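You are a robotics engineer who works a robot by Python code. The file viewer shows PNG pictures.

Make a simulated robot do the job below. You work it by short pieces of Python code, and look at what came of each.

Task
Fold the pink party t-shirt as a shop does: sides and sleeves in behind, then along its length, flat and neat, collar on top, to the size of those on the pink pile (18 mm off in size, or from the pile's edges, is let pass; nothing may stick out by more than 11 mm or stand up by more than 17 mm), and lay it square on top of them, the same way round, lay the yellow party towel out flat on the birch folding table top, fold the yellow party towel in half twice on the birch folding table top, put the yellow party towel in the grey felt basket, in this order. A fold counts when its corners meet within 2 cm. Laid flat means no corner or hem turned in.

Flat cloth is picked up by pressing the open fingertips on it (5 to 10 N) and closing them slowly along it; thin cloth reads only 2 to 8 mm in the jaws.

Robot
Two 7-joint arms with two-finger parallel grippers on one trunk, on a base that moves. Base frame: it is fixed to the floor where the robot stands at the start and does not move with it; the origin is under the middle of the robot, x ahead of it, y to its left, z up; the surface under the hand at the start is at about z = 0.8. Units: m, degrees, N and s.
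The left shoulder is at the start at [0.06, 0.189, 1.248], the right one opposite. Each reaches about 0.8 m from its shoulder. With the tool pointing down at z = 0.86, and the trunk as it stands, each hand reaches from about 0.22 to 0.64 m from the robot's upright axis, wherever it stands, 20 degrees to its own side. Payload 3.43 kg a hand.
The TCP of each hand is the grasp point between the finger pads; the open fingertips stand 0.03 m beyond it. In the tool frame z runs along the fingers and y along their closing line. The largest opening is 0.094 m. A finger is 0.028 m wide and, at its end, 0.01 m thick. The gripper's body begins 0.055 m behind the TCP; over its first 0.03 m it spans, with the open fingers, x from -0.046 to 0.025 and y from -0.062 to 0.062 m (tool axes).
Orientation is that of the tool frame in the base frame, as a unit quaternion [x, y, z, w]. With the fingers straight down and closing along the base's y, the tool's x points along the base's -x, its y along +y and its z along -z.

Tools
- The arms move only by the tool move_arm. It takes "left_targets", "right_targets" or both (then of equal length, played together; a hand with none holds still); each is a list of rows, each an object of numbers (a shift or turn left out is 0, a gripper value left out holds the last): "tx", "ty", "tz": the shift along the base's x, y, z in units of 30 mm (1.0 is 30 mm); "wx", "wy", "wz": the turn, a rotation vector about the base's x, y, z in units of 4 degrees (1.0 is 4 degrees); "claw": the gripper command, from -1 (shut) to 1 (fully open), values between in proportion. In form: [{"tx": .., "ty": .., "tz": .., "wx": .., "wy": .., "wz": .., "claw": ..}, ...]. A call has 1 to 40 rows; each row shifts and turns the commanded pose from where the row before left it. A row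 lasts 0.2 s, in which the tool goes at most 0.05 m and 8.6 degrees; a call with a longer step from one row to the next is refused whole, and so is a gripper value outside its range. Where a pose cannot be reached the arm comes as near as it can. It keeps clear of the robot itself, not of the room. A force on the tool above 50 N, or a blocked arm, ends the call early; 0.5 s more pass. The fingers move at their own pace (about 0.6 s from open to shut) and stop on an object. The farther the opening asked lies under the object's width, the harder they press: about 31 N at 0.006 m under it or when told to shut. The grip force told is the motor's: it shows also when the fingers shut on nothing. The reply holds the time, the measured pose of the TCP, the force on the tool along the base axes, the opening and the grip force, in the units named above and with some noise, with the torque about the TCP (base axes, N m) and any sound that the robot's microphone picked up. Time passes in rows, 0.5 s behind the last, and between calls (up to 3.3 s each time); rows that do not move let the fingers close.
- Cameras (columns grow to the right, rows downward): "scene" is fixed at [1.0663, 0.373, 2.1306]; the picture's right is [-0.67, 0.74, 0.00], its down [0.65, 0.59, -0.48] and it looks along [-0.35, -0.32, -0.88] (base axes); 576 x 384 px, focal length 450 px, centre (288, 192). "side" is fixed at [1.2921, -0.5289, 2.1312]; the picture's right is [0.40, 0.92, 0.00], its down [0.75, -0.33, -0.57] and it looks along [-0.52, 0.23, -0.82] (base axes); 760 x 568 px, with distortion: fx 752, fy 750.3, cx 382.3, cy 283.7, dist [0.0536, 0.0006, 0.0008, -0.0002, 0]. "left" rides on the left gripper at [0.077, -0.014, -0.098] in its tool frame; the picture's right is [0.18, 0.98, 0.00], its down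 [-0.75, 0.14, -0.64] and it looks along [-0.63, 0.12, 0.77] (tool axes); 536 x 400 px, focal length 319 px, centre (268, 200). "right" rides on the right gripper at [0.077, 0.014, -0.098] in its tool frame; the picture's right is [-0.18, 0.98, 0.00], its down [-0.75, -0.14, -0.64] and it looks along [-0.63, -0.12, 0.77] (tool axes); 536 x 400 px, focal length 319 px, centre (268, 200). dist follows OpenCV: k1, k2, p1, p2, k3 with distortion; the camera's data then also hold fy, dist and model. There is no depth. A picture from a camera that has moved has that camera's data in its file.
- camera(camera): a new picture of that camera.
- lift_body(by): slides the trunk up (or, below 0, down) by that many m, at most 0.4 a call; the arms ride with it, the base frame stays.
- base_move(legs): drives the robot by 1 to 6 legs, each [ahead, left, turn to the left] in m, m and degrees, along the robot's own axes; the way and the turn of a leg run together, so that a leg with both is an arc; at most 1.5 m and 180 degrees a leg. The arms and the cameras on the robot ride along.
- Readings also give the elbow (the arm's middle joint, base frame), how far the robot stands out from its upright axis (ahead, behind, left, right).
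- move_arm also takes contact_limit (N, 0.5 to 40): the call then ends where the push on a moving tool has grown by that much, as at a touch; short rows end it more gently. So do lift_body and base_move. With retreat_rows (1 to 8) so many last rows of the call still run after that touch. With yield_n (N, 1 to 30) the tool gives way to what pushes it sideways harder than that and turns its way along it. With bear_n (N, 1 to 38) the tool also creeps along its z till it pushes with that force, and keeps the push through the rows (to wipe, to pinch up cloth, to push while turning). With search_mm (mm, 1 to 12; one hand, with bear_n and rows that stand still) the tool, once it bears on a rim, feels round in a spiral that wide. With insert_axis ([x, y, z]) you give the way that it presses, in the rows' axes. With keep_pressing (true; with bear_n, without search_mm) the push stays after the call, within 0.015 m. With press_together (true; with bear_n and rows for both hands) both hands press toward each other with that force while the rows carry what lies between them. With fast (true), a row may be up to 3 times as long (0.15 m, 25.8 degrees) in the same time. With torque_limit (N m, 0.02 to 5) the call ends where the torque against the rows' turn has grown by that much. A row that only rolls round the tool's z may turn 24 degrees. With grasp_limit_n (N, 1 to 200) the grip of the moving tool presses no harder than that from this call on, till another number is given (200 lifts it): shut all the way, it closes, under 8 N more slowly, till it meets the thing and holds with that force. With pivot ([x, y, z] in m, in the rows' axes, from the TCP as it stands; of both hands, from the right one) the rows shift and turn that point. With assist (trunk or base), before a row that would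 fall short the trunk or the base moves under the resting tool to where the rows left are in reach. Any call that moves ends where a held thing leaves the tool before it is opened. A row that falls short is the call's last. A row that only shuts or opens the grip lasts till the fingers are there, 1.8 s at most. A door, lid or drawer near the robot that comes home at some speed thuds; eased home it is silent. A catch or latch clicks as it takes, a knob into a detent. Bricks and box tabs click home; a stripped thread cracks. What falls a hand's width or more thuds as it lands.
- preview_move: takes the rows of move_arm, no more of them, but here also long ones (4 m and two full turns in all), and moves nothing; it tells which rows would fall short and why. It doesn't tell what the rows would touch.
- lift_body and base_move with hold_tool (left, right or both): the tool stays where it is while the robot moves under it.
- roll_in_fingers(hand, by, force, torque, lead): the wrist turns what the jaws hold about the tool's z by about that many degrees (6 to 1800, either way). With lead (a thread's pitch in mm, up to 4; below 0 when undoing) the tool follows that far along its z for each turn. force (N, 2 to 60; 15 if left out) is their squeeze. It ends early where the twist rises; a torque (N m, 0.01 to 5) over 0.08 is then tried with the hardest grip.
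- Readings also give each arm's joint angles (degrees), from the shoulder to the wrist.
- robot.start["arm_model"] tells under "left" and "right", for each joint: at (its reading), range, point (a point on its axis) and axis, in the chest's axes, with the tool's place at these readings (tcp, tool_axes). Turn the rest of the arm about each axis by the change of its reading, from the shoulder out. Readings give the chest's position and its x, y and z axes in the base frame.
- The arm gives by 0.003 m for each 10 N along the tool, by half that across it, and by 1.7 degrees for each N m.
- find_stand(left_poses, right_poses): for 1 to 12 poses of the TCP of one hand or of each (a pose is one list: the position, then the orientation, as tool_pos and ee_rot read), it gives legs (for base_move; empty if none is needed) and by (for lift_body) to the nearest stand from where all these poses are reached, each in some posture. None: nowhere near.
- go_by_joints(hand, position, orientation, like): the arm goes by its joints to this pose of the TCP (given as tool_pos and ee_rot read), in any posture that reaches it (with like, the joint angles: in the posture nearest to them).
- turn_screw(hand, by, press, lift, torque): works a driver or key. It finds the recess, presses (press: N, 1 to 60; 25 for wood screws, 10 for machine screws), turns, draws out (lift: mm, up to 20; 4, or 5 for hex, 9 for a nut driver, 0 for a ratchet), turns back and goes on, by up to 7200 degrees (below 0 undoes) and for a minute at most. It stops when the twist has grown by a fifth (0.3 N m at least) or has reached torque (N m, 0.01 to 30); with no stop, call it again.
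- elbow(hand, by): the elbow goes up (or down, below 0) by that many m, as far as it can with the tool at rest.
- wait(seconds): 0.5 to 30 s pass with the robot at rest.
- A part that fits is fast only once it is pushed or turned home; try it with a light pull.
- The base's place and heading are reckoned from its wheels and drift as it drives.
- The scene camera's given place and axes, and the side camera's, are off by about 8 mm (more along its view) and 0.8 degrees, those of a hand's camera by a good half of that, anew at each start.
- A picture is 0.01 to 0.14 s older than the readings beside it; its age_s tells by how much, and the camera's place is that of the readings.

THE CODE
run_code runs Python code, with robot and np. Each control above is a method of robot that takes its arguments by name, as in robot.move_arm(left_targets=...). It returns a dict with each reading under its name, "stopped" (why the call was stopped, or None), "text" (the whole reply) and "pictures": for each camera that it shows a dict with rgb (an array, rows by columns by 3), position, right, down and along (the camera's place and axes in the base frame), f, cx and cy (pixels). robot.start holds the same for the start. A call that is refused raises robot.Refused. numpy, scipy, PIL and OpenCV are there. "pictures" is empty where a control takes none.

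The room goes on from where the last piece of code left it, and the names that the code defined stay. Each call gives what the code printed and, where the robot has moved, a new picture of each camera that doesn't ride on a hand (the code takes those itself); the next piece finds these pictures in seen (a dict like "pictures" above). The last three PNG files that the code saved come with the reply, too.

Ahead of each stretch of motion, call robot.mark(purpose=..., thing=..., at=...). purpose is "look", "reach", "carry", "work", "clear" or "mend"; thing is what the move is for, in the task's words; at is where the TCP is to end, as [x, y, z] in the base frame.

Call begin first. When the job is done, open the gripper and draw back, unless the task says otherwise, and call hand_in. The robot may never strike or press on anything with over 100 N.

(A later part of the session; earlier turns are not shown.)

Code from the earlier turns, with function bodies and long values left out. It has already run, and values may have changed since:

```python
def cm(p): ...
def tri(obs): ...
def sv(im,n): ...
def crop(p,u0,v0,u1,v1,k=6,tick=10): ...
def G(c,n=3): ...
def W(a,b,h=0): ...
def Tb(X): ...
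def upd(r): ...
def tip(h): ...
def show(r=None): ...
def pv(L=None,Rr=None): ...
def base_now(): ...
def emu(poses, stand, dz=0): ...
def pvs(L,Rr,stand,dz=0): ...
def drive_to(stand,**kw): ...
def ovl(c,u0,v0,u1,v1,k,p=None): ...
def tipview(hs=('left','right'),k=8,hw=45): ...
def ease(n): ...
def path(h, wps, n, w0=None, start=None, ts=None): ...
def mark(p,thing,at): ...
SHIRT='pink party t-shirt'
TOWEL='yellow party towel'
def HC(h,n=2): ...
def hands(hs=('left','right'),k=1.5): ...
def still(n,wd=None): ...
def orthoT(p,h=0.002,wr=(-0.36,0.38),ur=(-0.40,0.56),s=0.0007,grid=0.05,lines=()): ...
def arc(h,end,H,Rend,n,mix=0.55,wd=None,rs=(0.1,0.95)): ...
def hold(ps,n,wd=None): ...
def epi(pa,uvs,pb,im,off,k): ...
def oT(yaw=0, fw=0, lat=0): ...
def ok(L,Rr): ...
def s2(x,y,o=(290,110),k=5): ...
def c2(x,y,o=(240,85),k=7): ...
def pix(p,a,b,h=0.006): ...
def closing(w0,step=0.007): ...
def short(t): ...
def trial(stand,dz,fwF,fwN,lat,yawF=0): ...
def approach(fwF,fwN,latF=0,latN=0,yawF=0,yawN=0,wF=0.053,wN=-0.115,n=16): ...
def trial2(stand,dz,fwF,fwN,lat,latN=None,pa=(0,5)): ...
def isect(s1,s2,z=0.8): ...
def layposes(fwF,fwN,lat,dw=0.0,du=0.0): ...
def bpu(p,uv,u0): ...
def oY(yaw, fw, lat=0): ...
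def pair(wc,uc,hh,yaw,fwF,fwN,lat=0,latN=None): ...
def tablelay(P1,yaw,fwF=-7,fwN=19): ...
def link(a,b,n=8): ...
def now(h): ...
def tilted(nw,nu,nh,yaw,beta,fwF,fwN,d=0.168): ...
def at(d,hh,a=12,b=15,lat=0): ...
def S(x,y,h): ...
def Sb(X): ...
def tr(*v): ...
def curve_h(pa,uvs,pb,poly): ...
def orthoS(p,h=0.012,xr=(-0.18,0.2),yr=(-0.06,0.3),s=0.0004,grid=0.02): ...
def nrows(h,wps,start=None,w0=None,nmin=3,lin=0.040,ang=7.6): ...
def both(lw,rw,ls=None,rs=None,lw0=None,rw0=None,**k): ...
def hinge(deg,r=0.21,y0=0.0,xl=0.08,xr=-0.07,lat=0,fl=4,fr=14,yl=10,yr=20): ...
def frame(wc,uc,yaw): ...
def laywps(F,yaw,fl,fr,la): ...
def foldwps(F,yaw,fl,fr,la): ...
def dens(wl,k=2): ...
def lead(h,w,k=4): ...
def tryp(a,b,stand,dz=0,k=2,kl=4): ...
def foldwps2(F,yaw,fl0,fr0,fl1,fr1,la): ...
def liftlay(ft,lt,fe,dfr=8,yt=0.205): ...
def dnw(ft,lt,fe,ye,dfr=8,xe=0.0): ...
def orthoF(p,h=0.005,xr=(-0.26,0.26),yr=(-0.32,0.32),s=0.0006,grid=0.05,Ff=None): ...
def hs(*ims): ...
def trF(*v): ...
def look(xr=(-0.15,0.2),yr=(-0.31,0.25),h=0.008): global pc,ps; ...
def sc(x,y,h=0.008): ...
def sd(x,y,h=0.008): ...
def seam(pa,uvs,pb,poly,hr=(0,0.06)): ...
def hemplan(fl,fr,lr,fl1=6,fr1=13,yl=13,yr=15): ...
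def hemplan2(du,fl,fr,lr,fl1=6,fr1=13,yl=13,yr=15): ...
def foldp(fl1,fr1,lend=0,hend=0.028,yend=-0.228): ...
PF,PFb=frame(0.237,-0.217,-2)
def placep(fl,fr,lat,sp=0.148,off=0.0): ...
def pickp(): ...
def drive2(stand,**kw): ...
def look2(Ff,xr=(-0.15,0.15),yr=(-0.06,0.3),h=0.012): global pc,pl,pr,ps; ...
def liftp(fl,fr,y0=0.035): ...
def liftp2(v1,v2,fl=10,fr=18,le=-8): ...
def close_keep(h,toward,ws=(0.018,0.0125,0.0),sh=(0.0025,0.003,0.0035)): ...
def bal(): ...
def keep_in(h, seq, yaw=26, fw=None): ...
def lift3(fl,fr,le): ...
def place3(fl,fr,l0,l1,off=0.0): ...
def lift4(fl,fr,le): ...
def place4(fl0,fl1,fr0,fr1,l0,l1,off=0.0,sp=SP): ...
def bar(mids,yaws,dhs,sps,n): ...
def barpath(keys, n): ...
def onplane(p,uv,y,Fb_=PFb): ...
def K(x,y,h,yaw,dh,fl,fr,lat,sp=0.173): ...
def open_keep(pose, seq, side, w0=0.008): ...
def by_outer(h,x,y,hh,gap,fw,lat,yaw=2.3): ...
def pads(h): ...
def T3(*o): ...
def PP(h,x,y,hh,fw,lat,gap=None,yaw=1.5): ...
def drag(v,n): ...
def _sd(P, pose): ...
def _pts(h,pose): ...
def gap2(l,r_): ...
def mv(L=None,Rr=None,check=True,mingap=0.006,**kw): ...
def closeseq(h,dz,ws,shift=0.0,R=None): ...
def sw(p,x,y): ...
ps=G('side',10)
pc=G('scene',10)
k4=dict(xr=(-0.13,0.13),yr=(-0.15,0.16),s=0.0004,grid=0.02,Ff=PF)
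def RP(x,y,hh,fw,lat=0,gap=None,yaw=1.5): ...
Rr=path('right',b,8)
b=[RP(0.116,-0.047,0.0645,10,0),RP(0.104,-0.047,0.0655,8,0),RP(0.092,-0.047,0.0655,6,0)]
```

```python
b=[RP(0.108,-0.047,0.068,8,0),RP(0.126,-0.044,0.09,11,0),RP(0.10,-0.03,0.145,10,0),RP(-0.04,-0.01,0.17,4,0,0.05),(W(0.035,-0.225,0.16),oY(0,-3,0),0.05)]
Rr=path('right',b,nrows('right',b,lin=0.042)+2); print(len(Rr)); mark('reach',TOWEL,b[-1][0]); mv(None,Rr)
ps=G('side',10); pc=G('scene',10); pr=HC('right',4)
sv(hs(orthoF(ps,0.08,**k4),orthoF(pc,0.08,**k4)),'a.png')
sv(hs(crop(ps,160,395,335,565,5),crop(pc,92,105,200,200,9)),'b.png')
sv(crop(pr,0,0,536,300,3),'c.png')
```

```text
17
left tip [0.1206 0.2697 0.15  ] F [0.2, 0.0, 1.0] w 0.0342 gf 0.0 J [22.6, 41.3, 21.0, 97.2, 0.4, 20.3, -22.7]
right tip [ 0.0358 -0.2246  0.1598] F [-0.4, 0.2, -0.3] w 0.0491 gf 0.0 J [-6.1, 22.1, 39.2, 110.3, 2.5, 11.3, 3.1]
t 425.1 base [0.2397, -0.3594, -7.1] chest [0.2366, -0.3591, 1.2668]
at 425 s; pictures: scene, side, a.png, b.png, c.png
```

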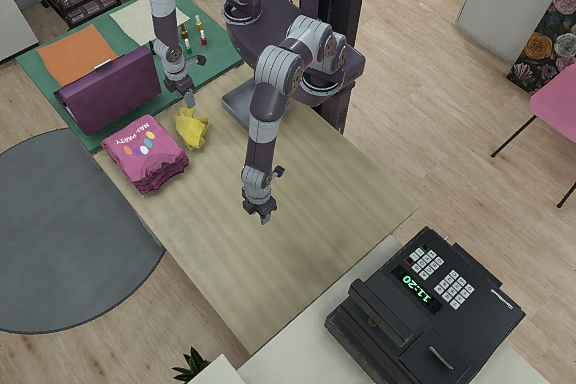

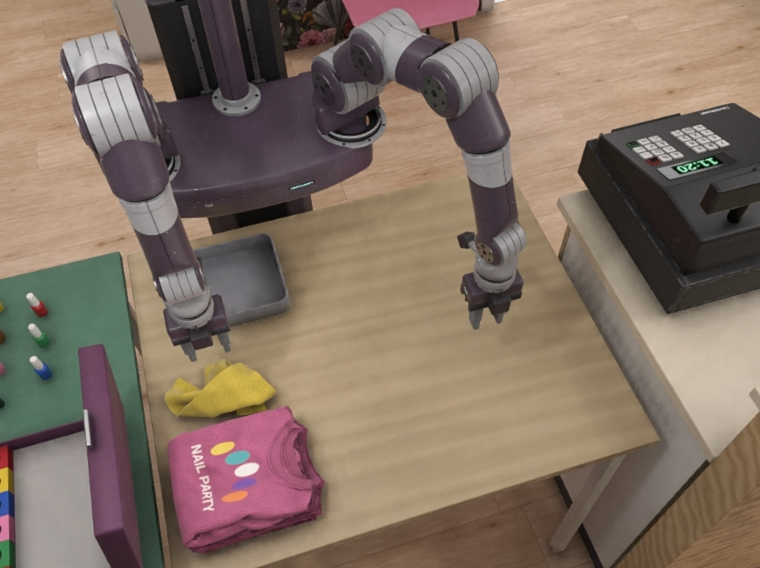

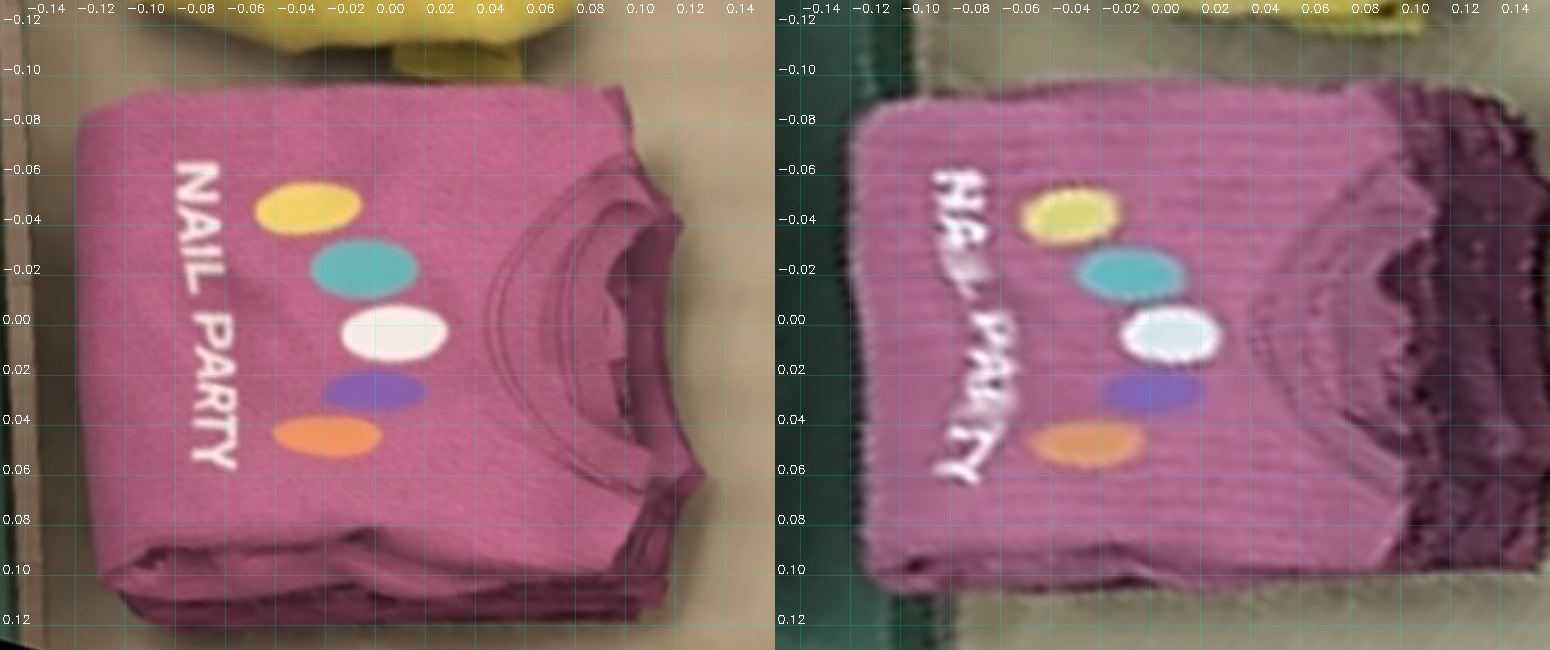

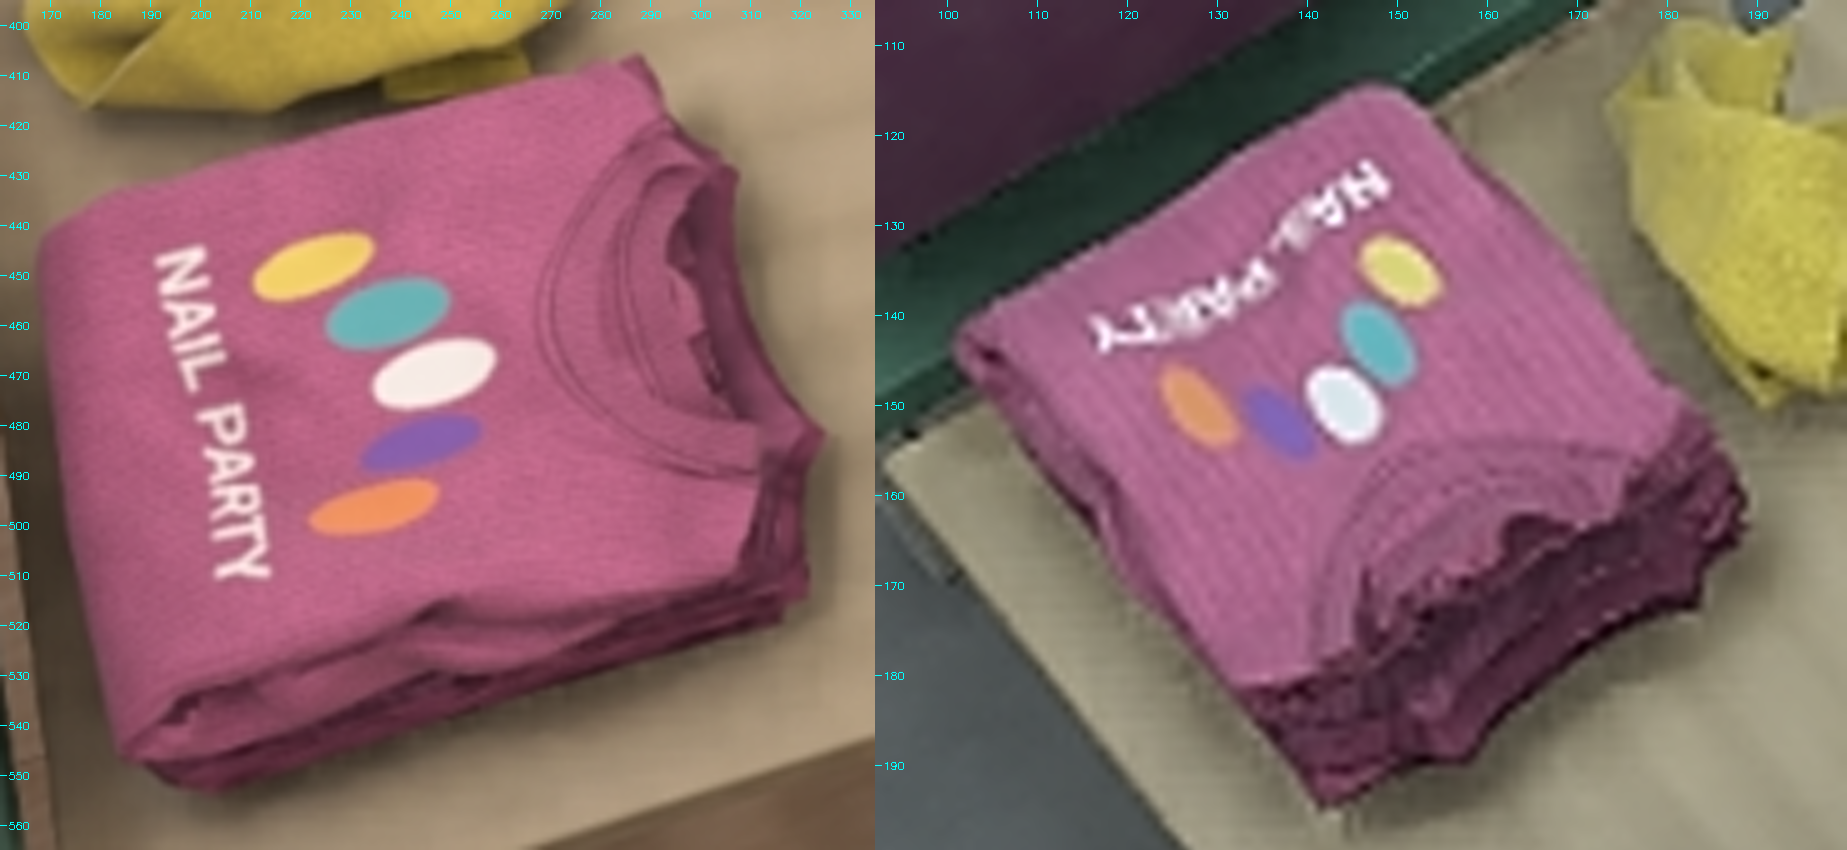

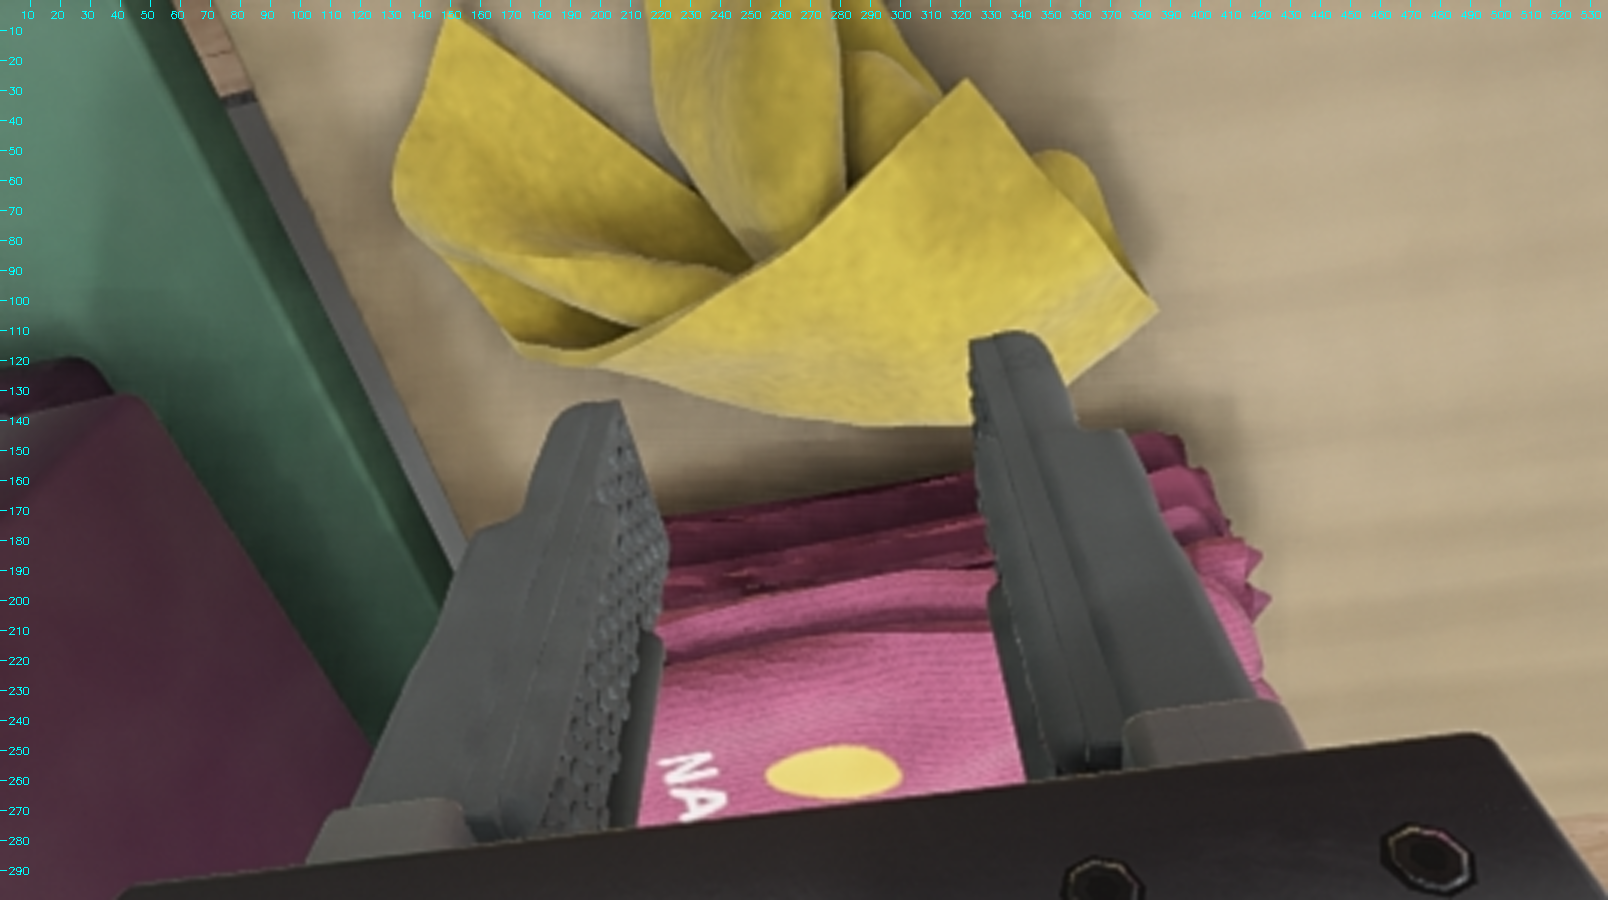

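```python
towel_pr=pr; towel_ps=ps; towel_pc=pc
b=[RP(-0.08,-0.03,0.15,3,0,0.052),RP(0.04,-0.06,0.135,8,-3,0.054),RP(0.076,-0.068,0.105,8,-1,0.054),RP(0.077,-0.068,0.078,7,0,0.054)]
Rr=path('right',b,nrows('right',b,lin=0.042)+1); mark('work',SHIRT,b[-1][0]); mv(None,Rr)
r=upd(robot.move_arm(right_targets=still(7),bear_n=9)); show(r); print(pads('right'))
look2(PF,xr=(-0.15,0.17),yr=(-0.18,0.18),h=0.08)
```

```text
left tip [0.1206 0.2694 0.15  ] F [0.1, 0.0, 0.7] w 0.0342 gf 0.1 J [22.6, 41.1, 21.1, 97.4, 0.5, 20.1, -22.8]
right tip [ 0.3123 -0.2878  0.0774] F [-0.2, 0.1, 0.2] w 0.0521 gf 0.0 J [3.3, 73.4, 13.8, 49.0, 0.9, 36.9, -5.6]
t 428.0 base [0.2397, -0.3594, -7.1] chest [0.2379, -0.3595, 1.2667]
left tip [0.1201 0.2696 0.1501] F [0.1, -0.1, 0.7] w 0.0342 gf 0.0 J [22.6, 41.3, 21.0, 97.2, 0.4, 20.2, -22.7]
right tip [ 0.3133 -0.288   0.0663] F [-2.5, 0.5, 8.2] w 0.0519 gf 0.0 J [3.4, 76.3, 12.9, 46.7, 1.1, 37.2, -5.8]
t 429.6 base [0.2397, -0.3594, -7.1] chest [0.2365, -0.3588, 1.2671]
(array([ 0.0802, -0.0942,  0.0663]), array([ 0.0773, -0.0424,  0.0663]))
at 430 s; pictures: scene, side, a.png, c.png
```

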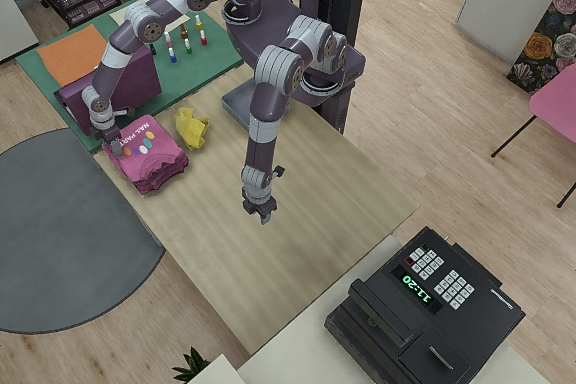

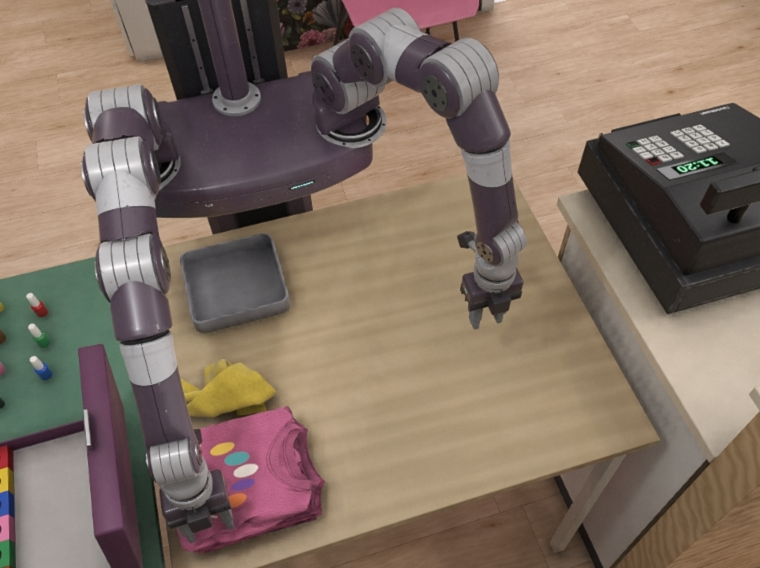

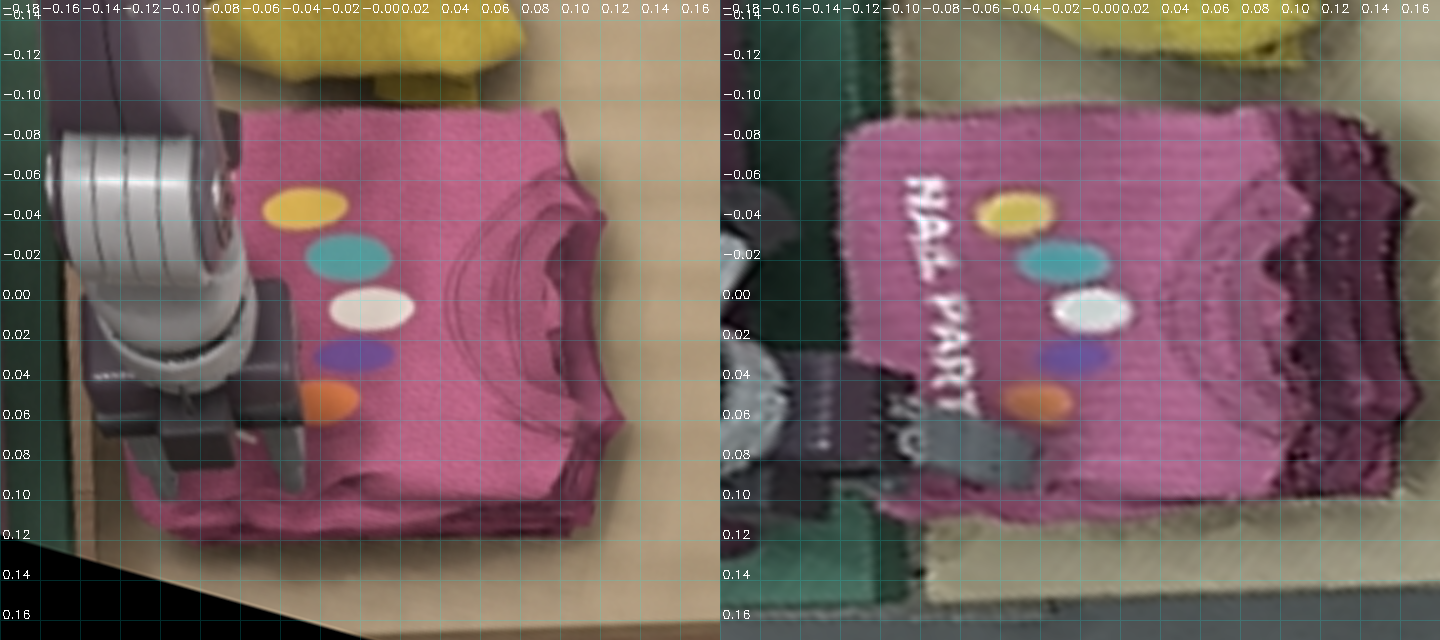

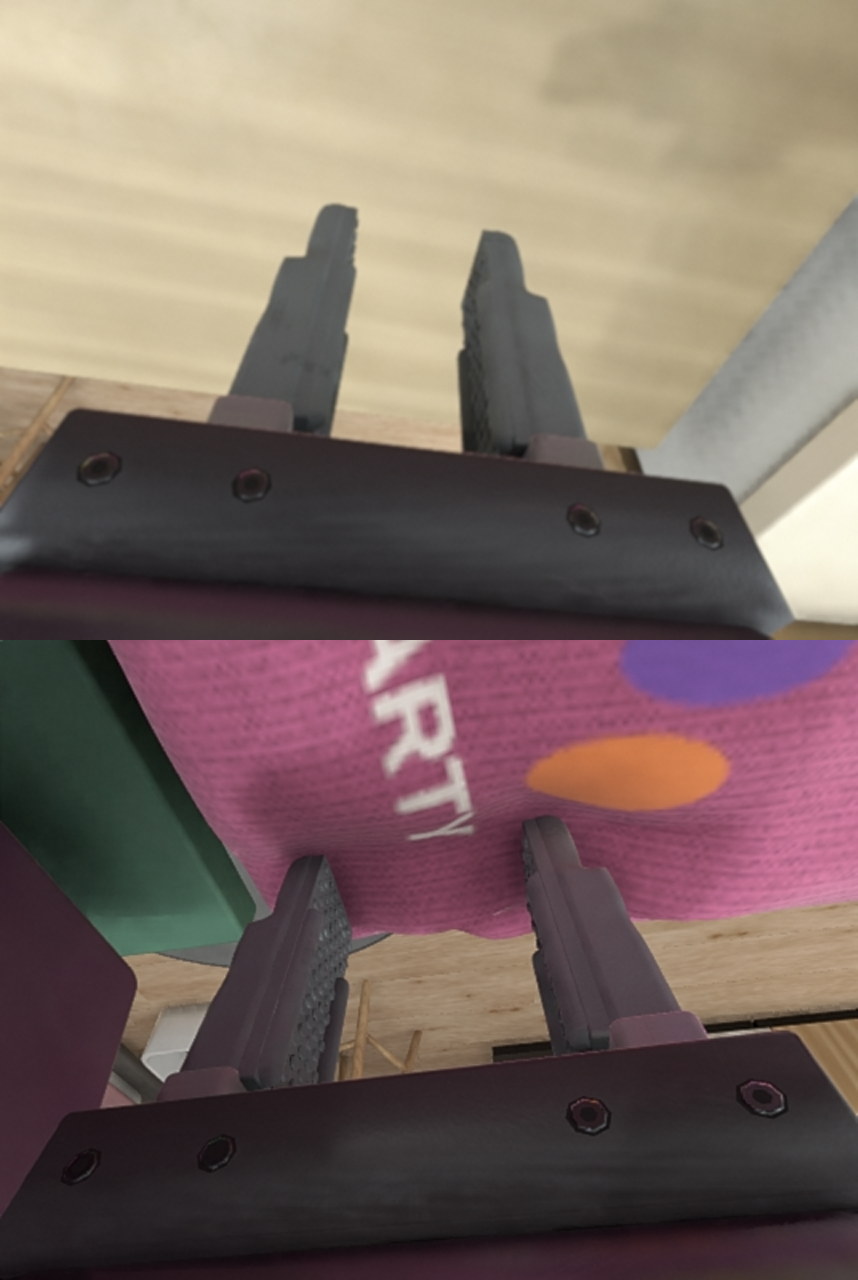

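```python
b=[RP(0.077,-0.068,0.095,7,0),RP(0.03,-0.071,0.118,4,-1),RP(-0.05,-0.075,0.115,1,-1),RP(-0.067,-0.076,0.102,0,0)]
Rr=path('right',b,8); mark('work',SHIRT,b[-1][0]); mv(None,Rr)
ps=G('side',10); pc=G('scene',10); pr=HC('right',4)
sv(hs(orthoF(ps,0.08,**k4),orthoF(pc,0.08,**k4)),'a.png')
sv(crop(pr,0,0,536,300,2),'c.png')
```

```text
left tip [0.1206 0.2693 0.15  ] F [0.1, 0.1, 0.5] w 0.0342 gf 0.1 J [22.6, 41.2, 21.1, 97.2, 0.4, 20.2, -22.8]
right tip [ 0.1678 -0.2904  0.0985] F [0.0, 0.3, -0.1] w 0.0521 gf 0.1 J [4.5, 46.6, 31.1, 81.0, -0.4, 21.1, -6.4]
t 431.6 base [0.2397, -0.3594, -7.1] chest [0.2375, -0.3596, 1.2668]
at 432 s; pictures: scene, side, a.png, c.png
```

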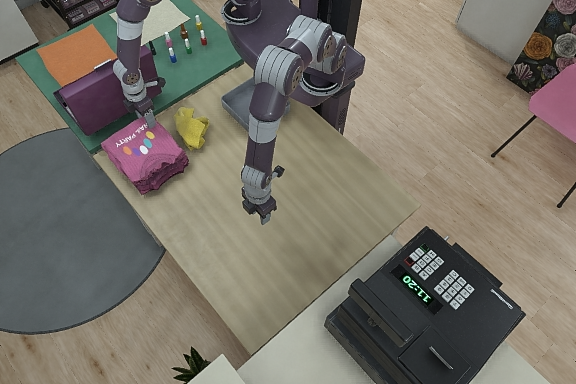

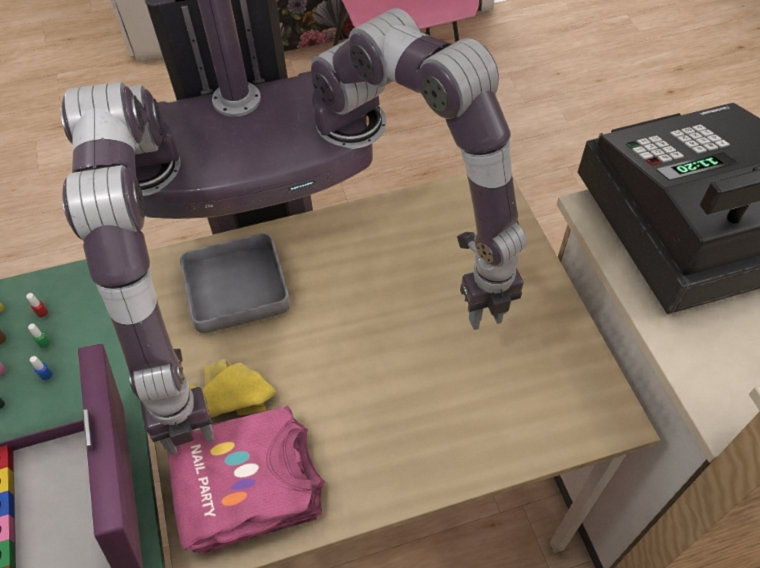

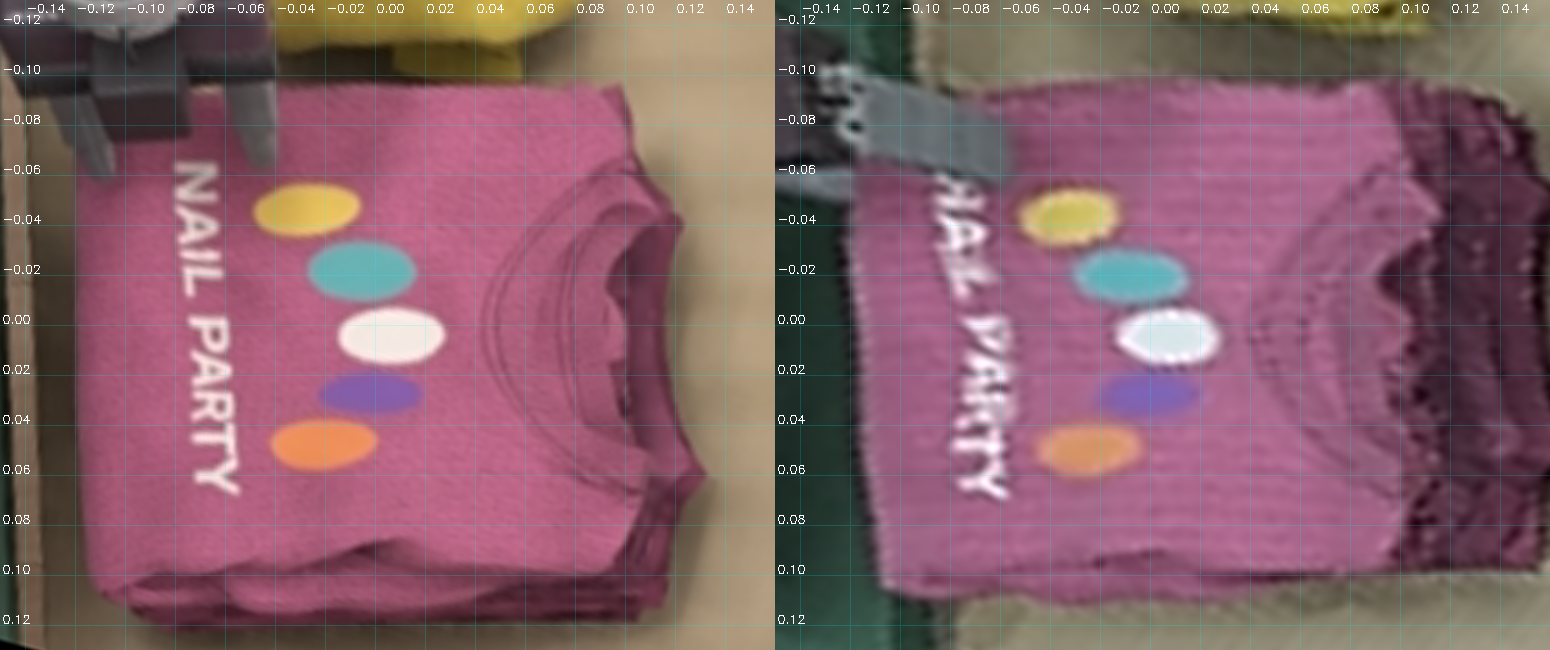

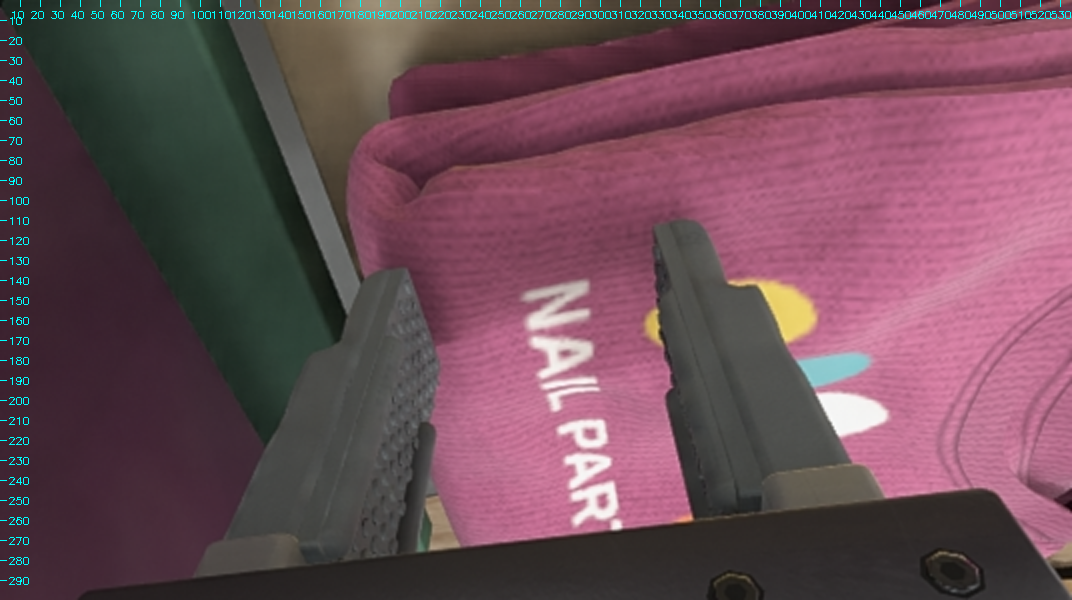

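```python
mv(None,path('right',[RP(-0.066,-0.075,0.076,0,0)],3))
r=upd(robot.move_arm(right_targets=still(6),bear_n=9)); show(r); print(pads('right'))
t0=PFb(tip('right'))
b=[RP(t0[0],t0[1],0.095,0,0),RP(-0.11,-0.05,0.135,0,0),(W(0.0,-0.215,0.15),oY(0,-3,0),0.05)]
Rr=path('right',b,8); mark('reach',TOWEL,b[-1][0]); mv(None,Rr)
ps=G('side',10); pc=G('scene',10); pr=HC('right',4)
sv(hs(orthoF(ps,0.08,**k4),orthoF(pc,0.08,**k4)),'a.png')
sv(hs(crop(ps,155,345,290,430,7),crop(pc,165,98,220,160,10)),'b.png')
sv(crop(pr,60,0,460,260,3),'c.png')
```

```text
left tip [0.1207 0.2694 0.15  ] F [0.1, 0.1, 0.6] w 0.0342 gf 0.0 J [22.6, 41.2, 21.1, 97.3, 0.5, 20.2, -22.8]
right tip [ 0.1676 -0.2891  0.0765] F [0.2, 0.2, 0.6] w 0.0521 gf 0.1 J [4.5, 50.6, 31.0, 78.1, 0.2, 20.7, -6.5]
t 432.5 base [0.2397, -0.3594, -7.1] chest [0.2376, -0.3595, 1.2668]
left tip [0.1204 0.2695 0.1501] F [0.1, 0.1, 0.8] w 0.0342 gf 0.0 J [22.6, 41.2, 21.1, 97.2, 0.4, 20.2, -22.7]
right tip [ 0.1683 -0.2885  0.0674] F [0.1, -0.4, 4.3] w 0.0519 gf 0.1 J [4.4, 52.3, 31.0, 77.0, 0.1, 20.0, -6.3]
t 433.9 base [0.2397, -0.3594, -7.1] chest [0.237, -0.3593, 1.2668]
(array([-0.0646, -0.0998,  0.0674]), array([-0.0677, -0.048 ,  0.0674]))
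left tip [0.1205 0.2697 0.1499] F [0.1, 0.0, 0.8] w 0.0342 gf 0.1 J [22.6, 41.4, 21.0, 97.1, 0.4, 20.3, -22.7]
right tip [-0.0008 -0.2153  0.1491] F [0.1, 0.3, -0.5] w 0.0491 gf 0.1 J [-9.1, 19.1, 44.9, 114.2, 6.2, 4.3, 2.2]
t 436.0 base [0.2397, -0.3594, -7.1] chest [0.2366, -0.3589, 1.2668]
at 436 s; pictures: scene, side, a.png, b.png, c.png
```

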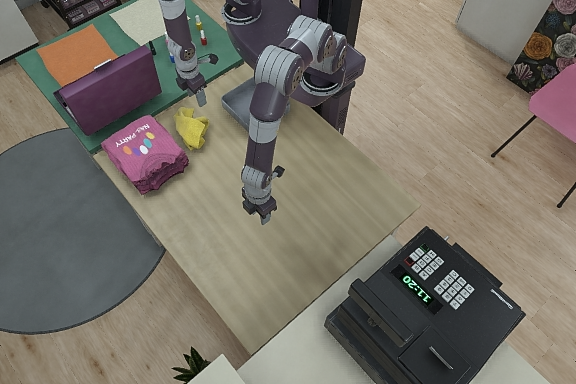

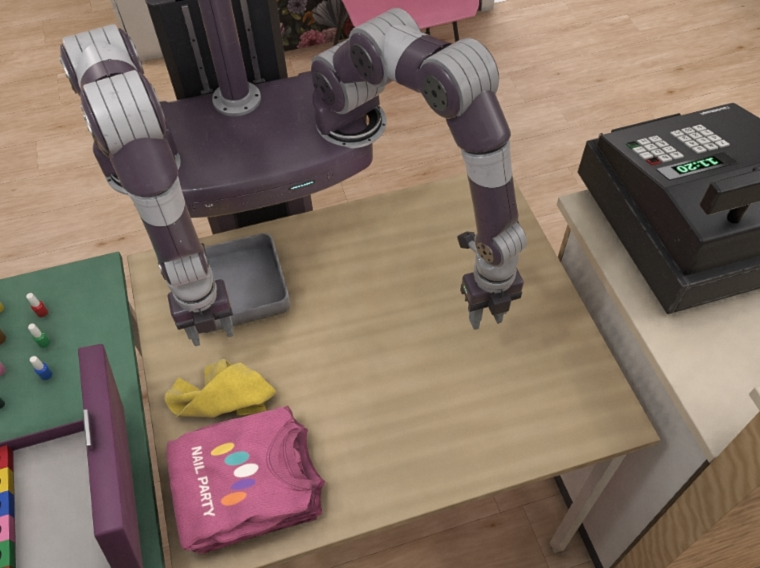

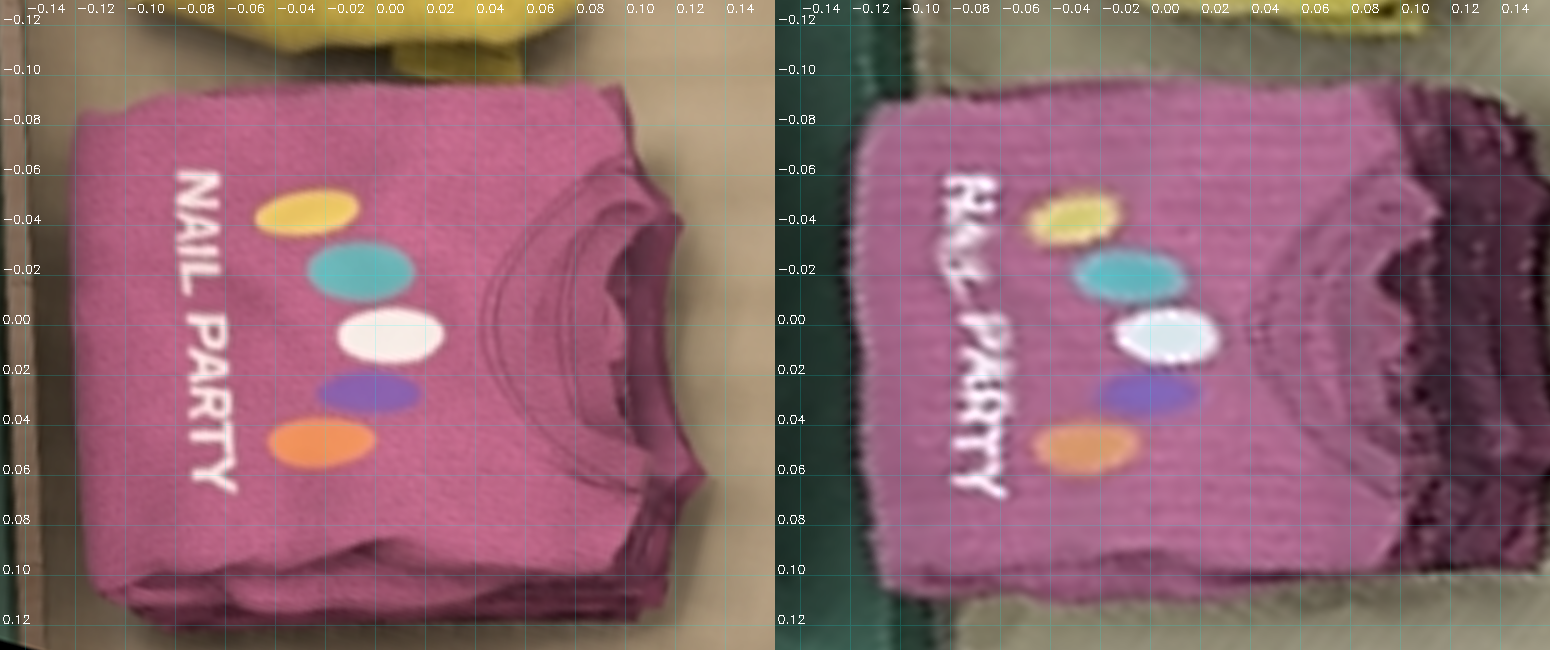

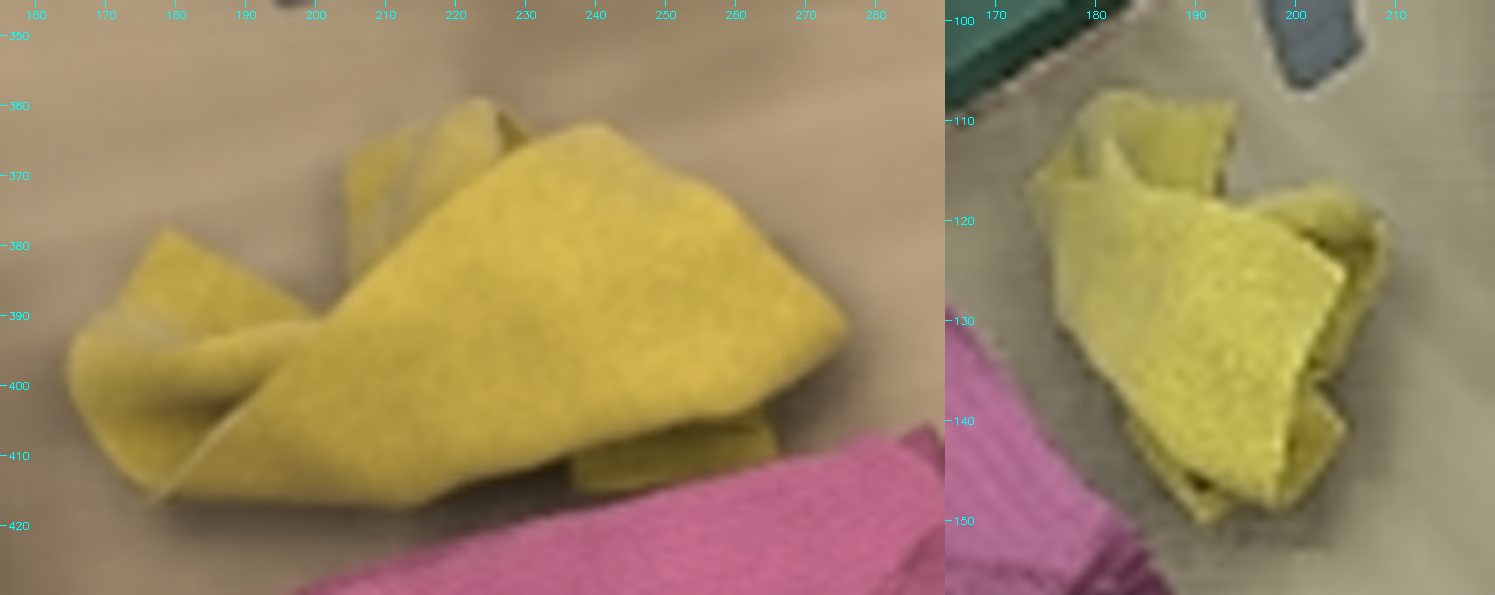

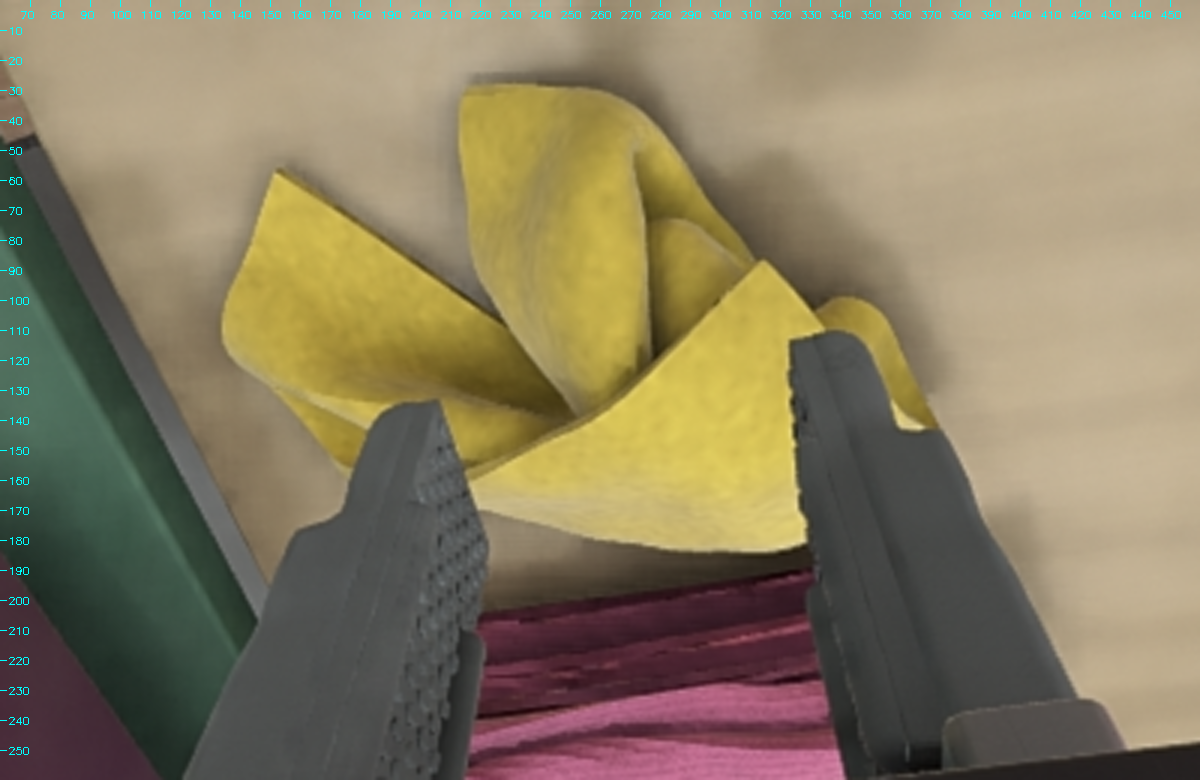

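```python
ps=G('side',4); pc=G('scene',4); pr=HC('right',3); pl=HC('left',3)
sv(hs(crop(ps,150,320,300,440,5),crop(pc,170,85,245,145,10)),'a.png')
sv(crop(pr,0,0,536,400,2),'b.png')
sv(ps['rgb'],'c.png')
print(tip('left'),tip('right'))
```

```text
[ 0.69255644 -0.0748634   0.95190012] [ 0.51682876 -0.54290425  0.95113199]
at 436 s; pictures: a.png, b.png, c.png
```

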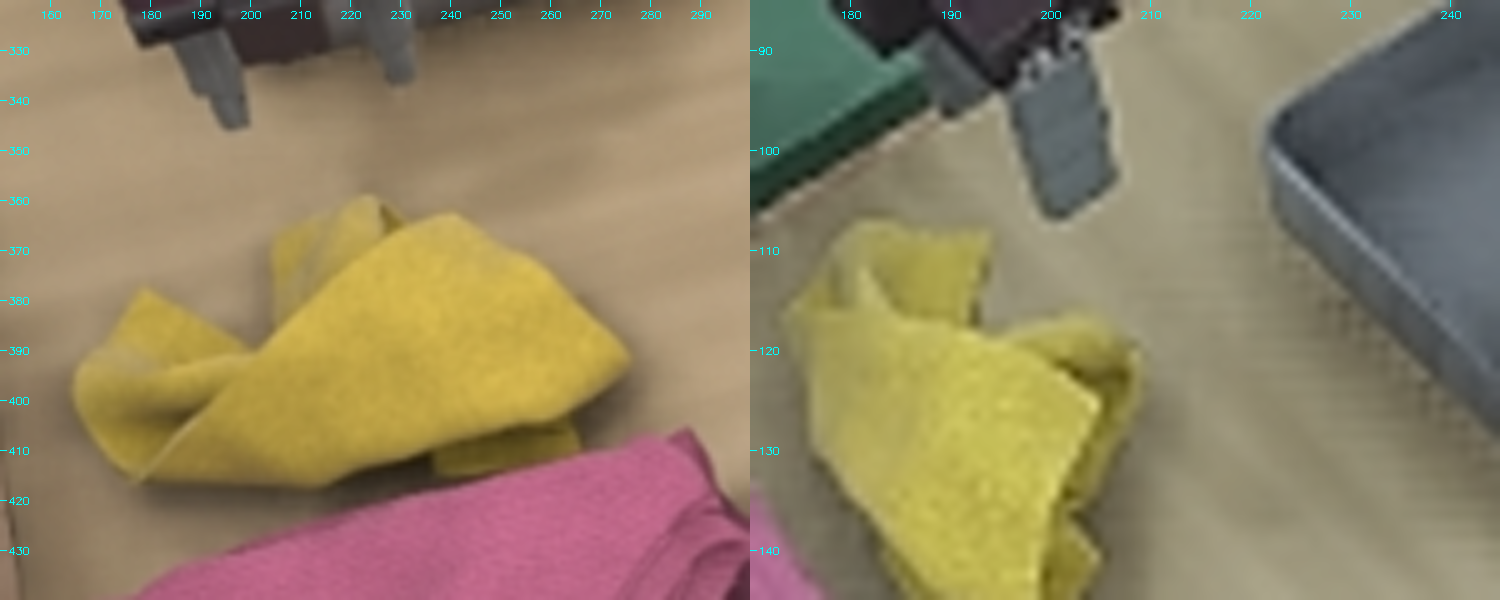

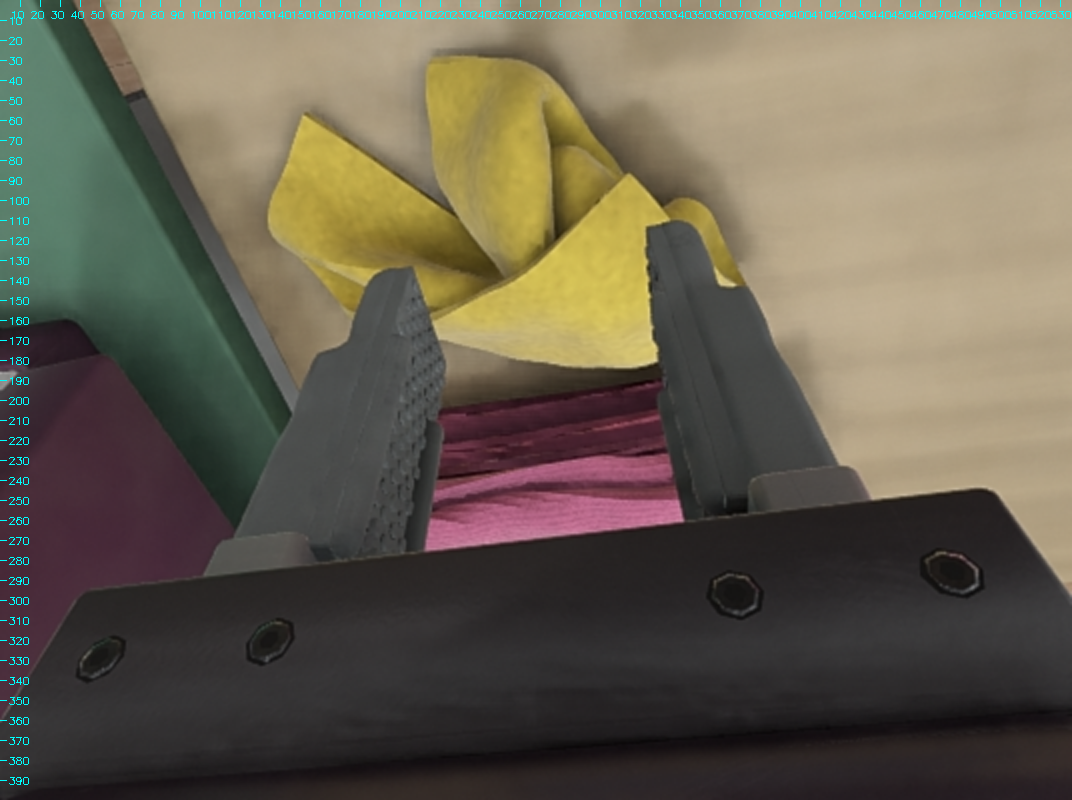

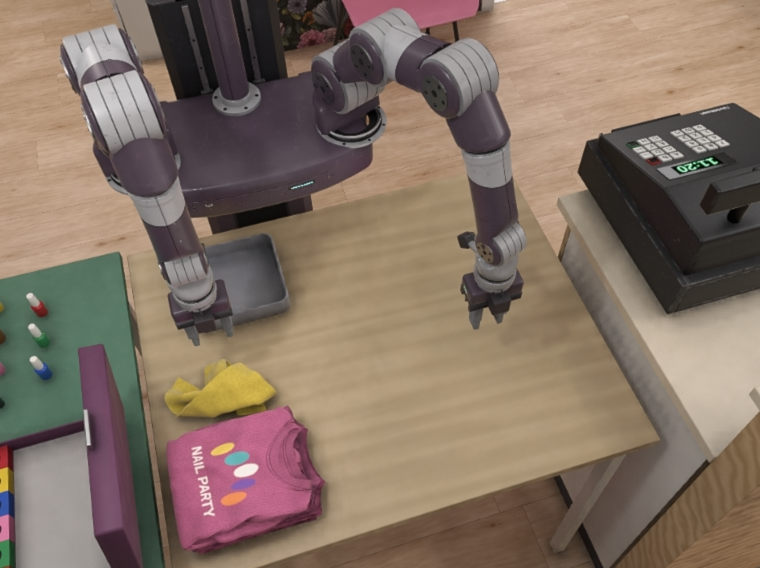

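```python
def T(obs):
    X,e=tri(obs); return np.round(Tb(X),4),e
print('A',T([(pr,(314,86.5)),(ps,(240.5,362.5)),(pc,(204.8,125))]))
print('A2',T([(pr,(314,86.5)),(towel_pr,(322,26))]))
print('B',T([(pr,(152,56.5)),(ps,(178.7,377.5)),(pc,(194,108.5))]))
print('C',T([(pr,(214,29)),(ps,(205,367))]))
sv(hs(crop(ps,150,320,300,440,5),crop(pc,165,95,225,170,8)),'a.png')
sv(crop(pr,110,10,400,210,4),'b.png')
sv(hs(crop(towel_pr,100,0,420,200,3),crop(pl,0,0,536,400,1.5)),'c.png')
```

```text
A (array([ 0.012 , -0.1839,  0.0464]), [0.0014, 0.0018, 0.0021])
A2 (array([ 0.0104, -0.1842,  0.0479]), [0.0005, 0.0005])
B (array([-0.0193, -0.3084, -0.0004]), [0.0017, 0.0015, 0.0027])
C (array([-0.0306, -0.2543, -0.0051]), [0.0003, 0.0003])
Traceback (most recent call last):
  File "code195", line 9, in <module>
    sv(hs(crop(towel_pr,100,0,420,200,3),crop(pl,0,0,536,400,1.5)),'c.png')
                                         ~~~~^^^^^^^^^^^^^^^^^^^^
  File "code3", line 14, in crop
    cv2.line(im,((u-u0)*k,0),((u-u0)*k,6),(0,255,255),1); cv2.putText(im,str(u),((u-u0)*k-10,18),0,0.35,(0,255,255),1)
    ~~~~~~~~^^^^^^^^^^^^^^^^^^^^^^^^^^^^^^^^^^^^^^^^^^^^
cv2.error: OpenCV(4.12.0) :-1: error: (-5:Bad argument) in function 'line'
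> Overload resolution failed:
>  - Can't parse 'pt1'. Sequence item with index 0 has a wrong type
>  - Can't parse 'pt1'. Sequence item with index 0 has a wrong type
at 436 s; pictures: a.png, b.png
```

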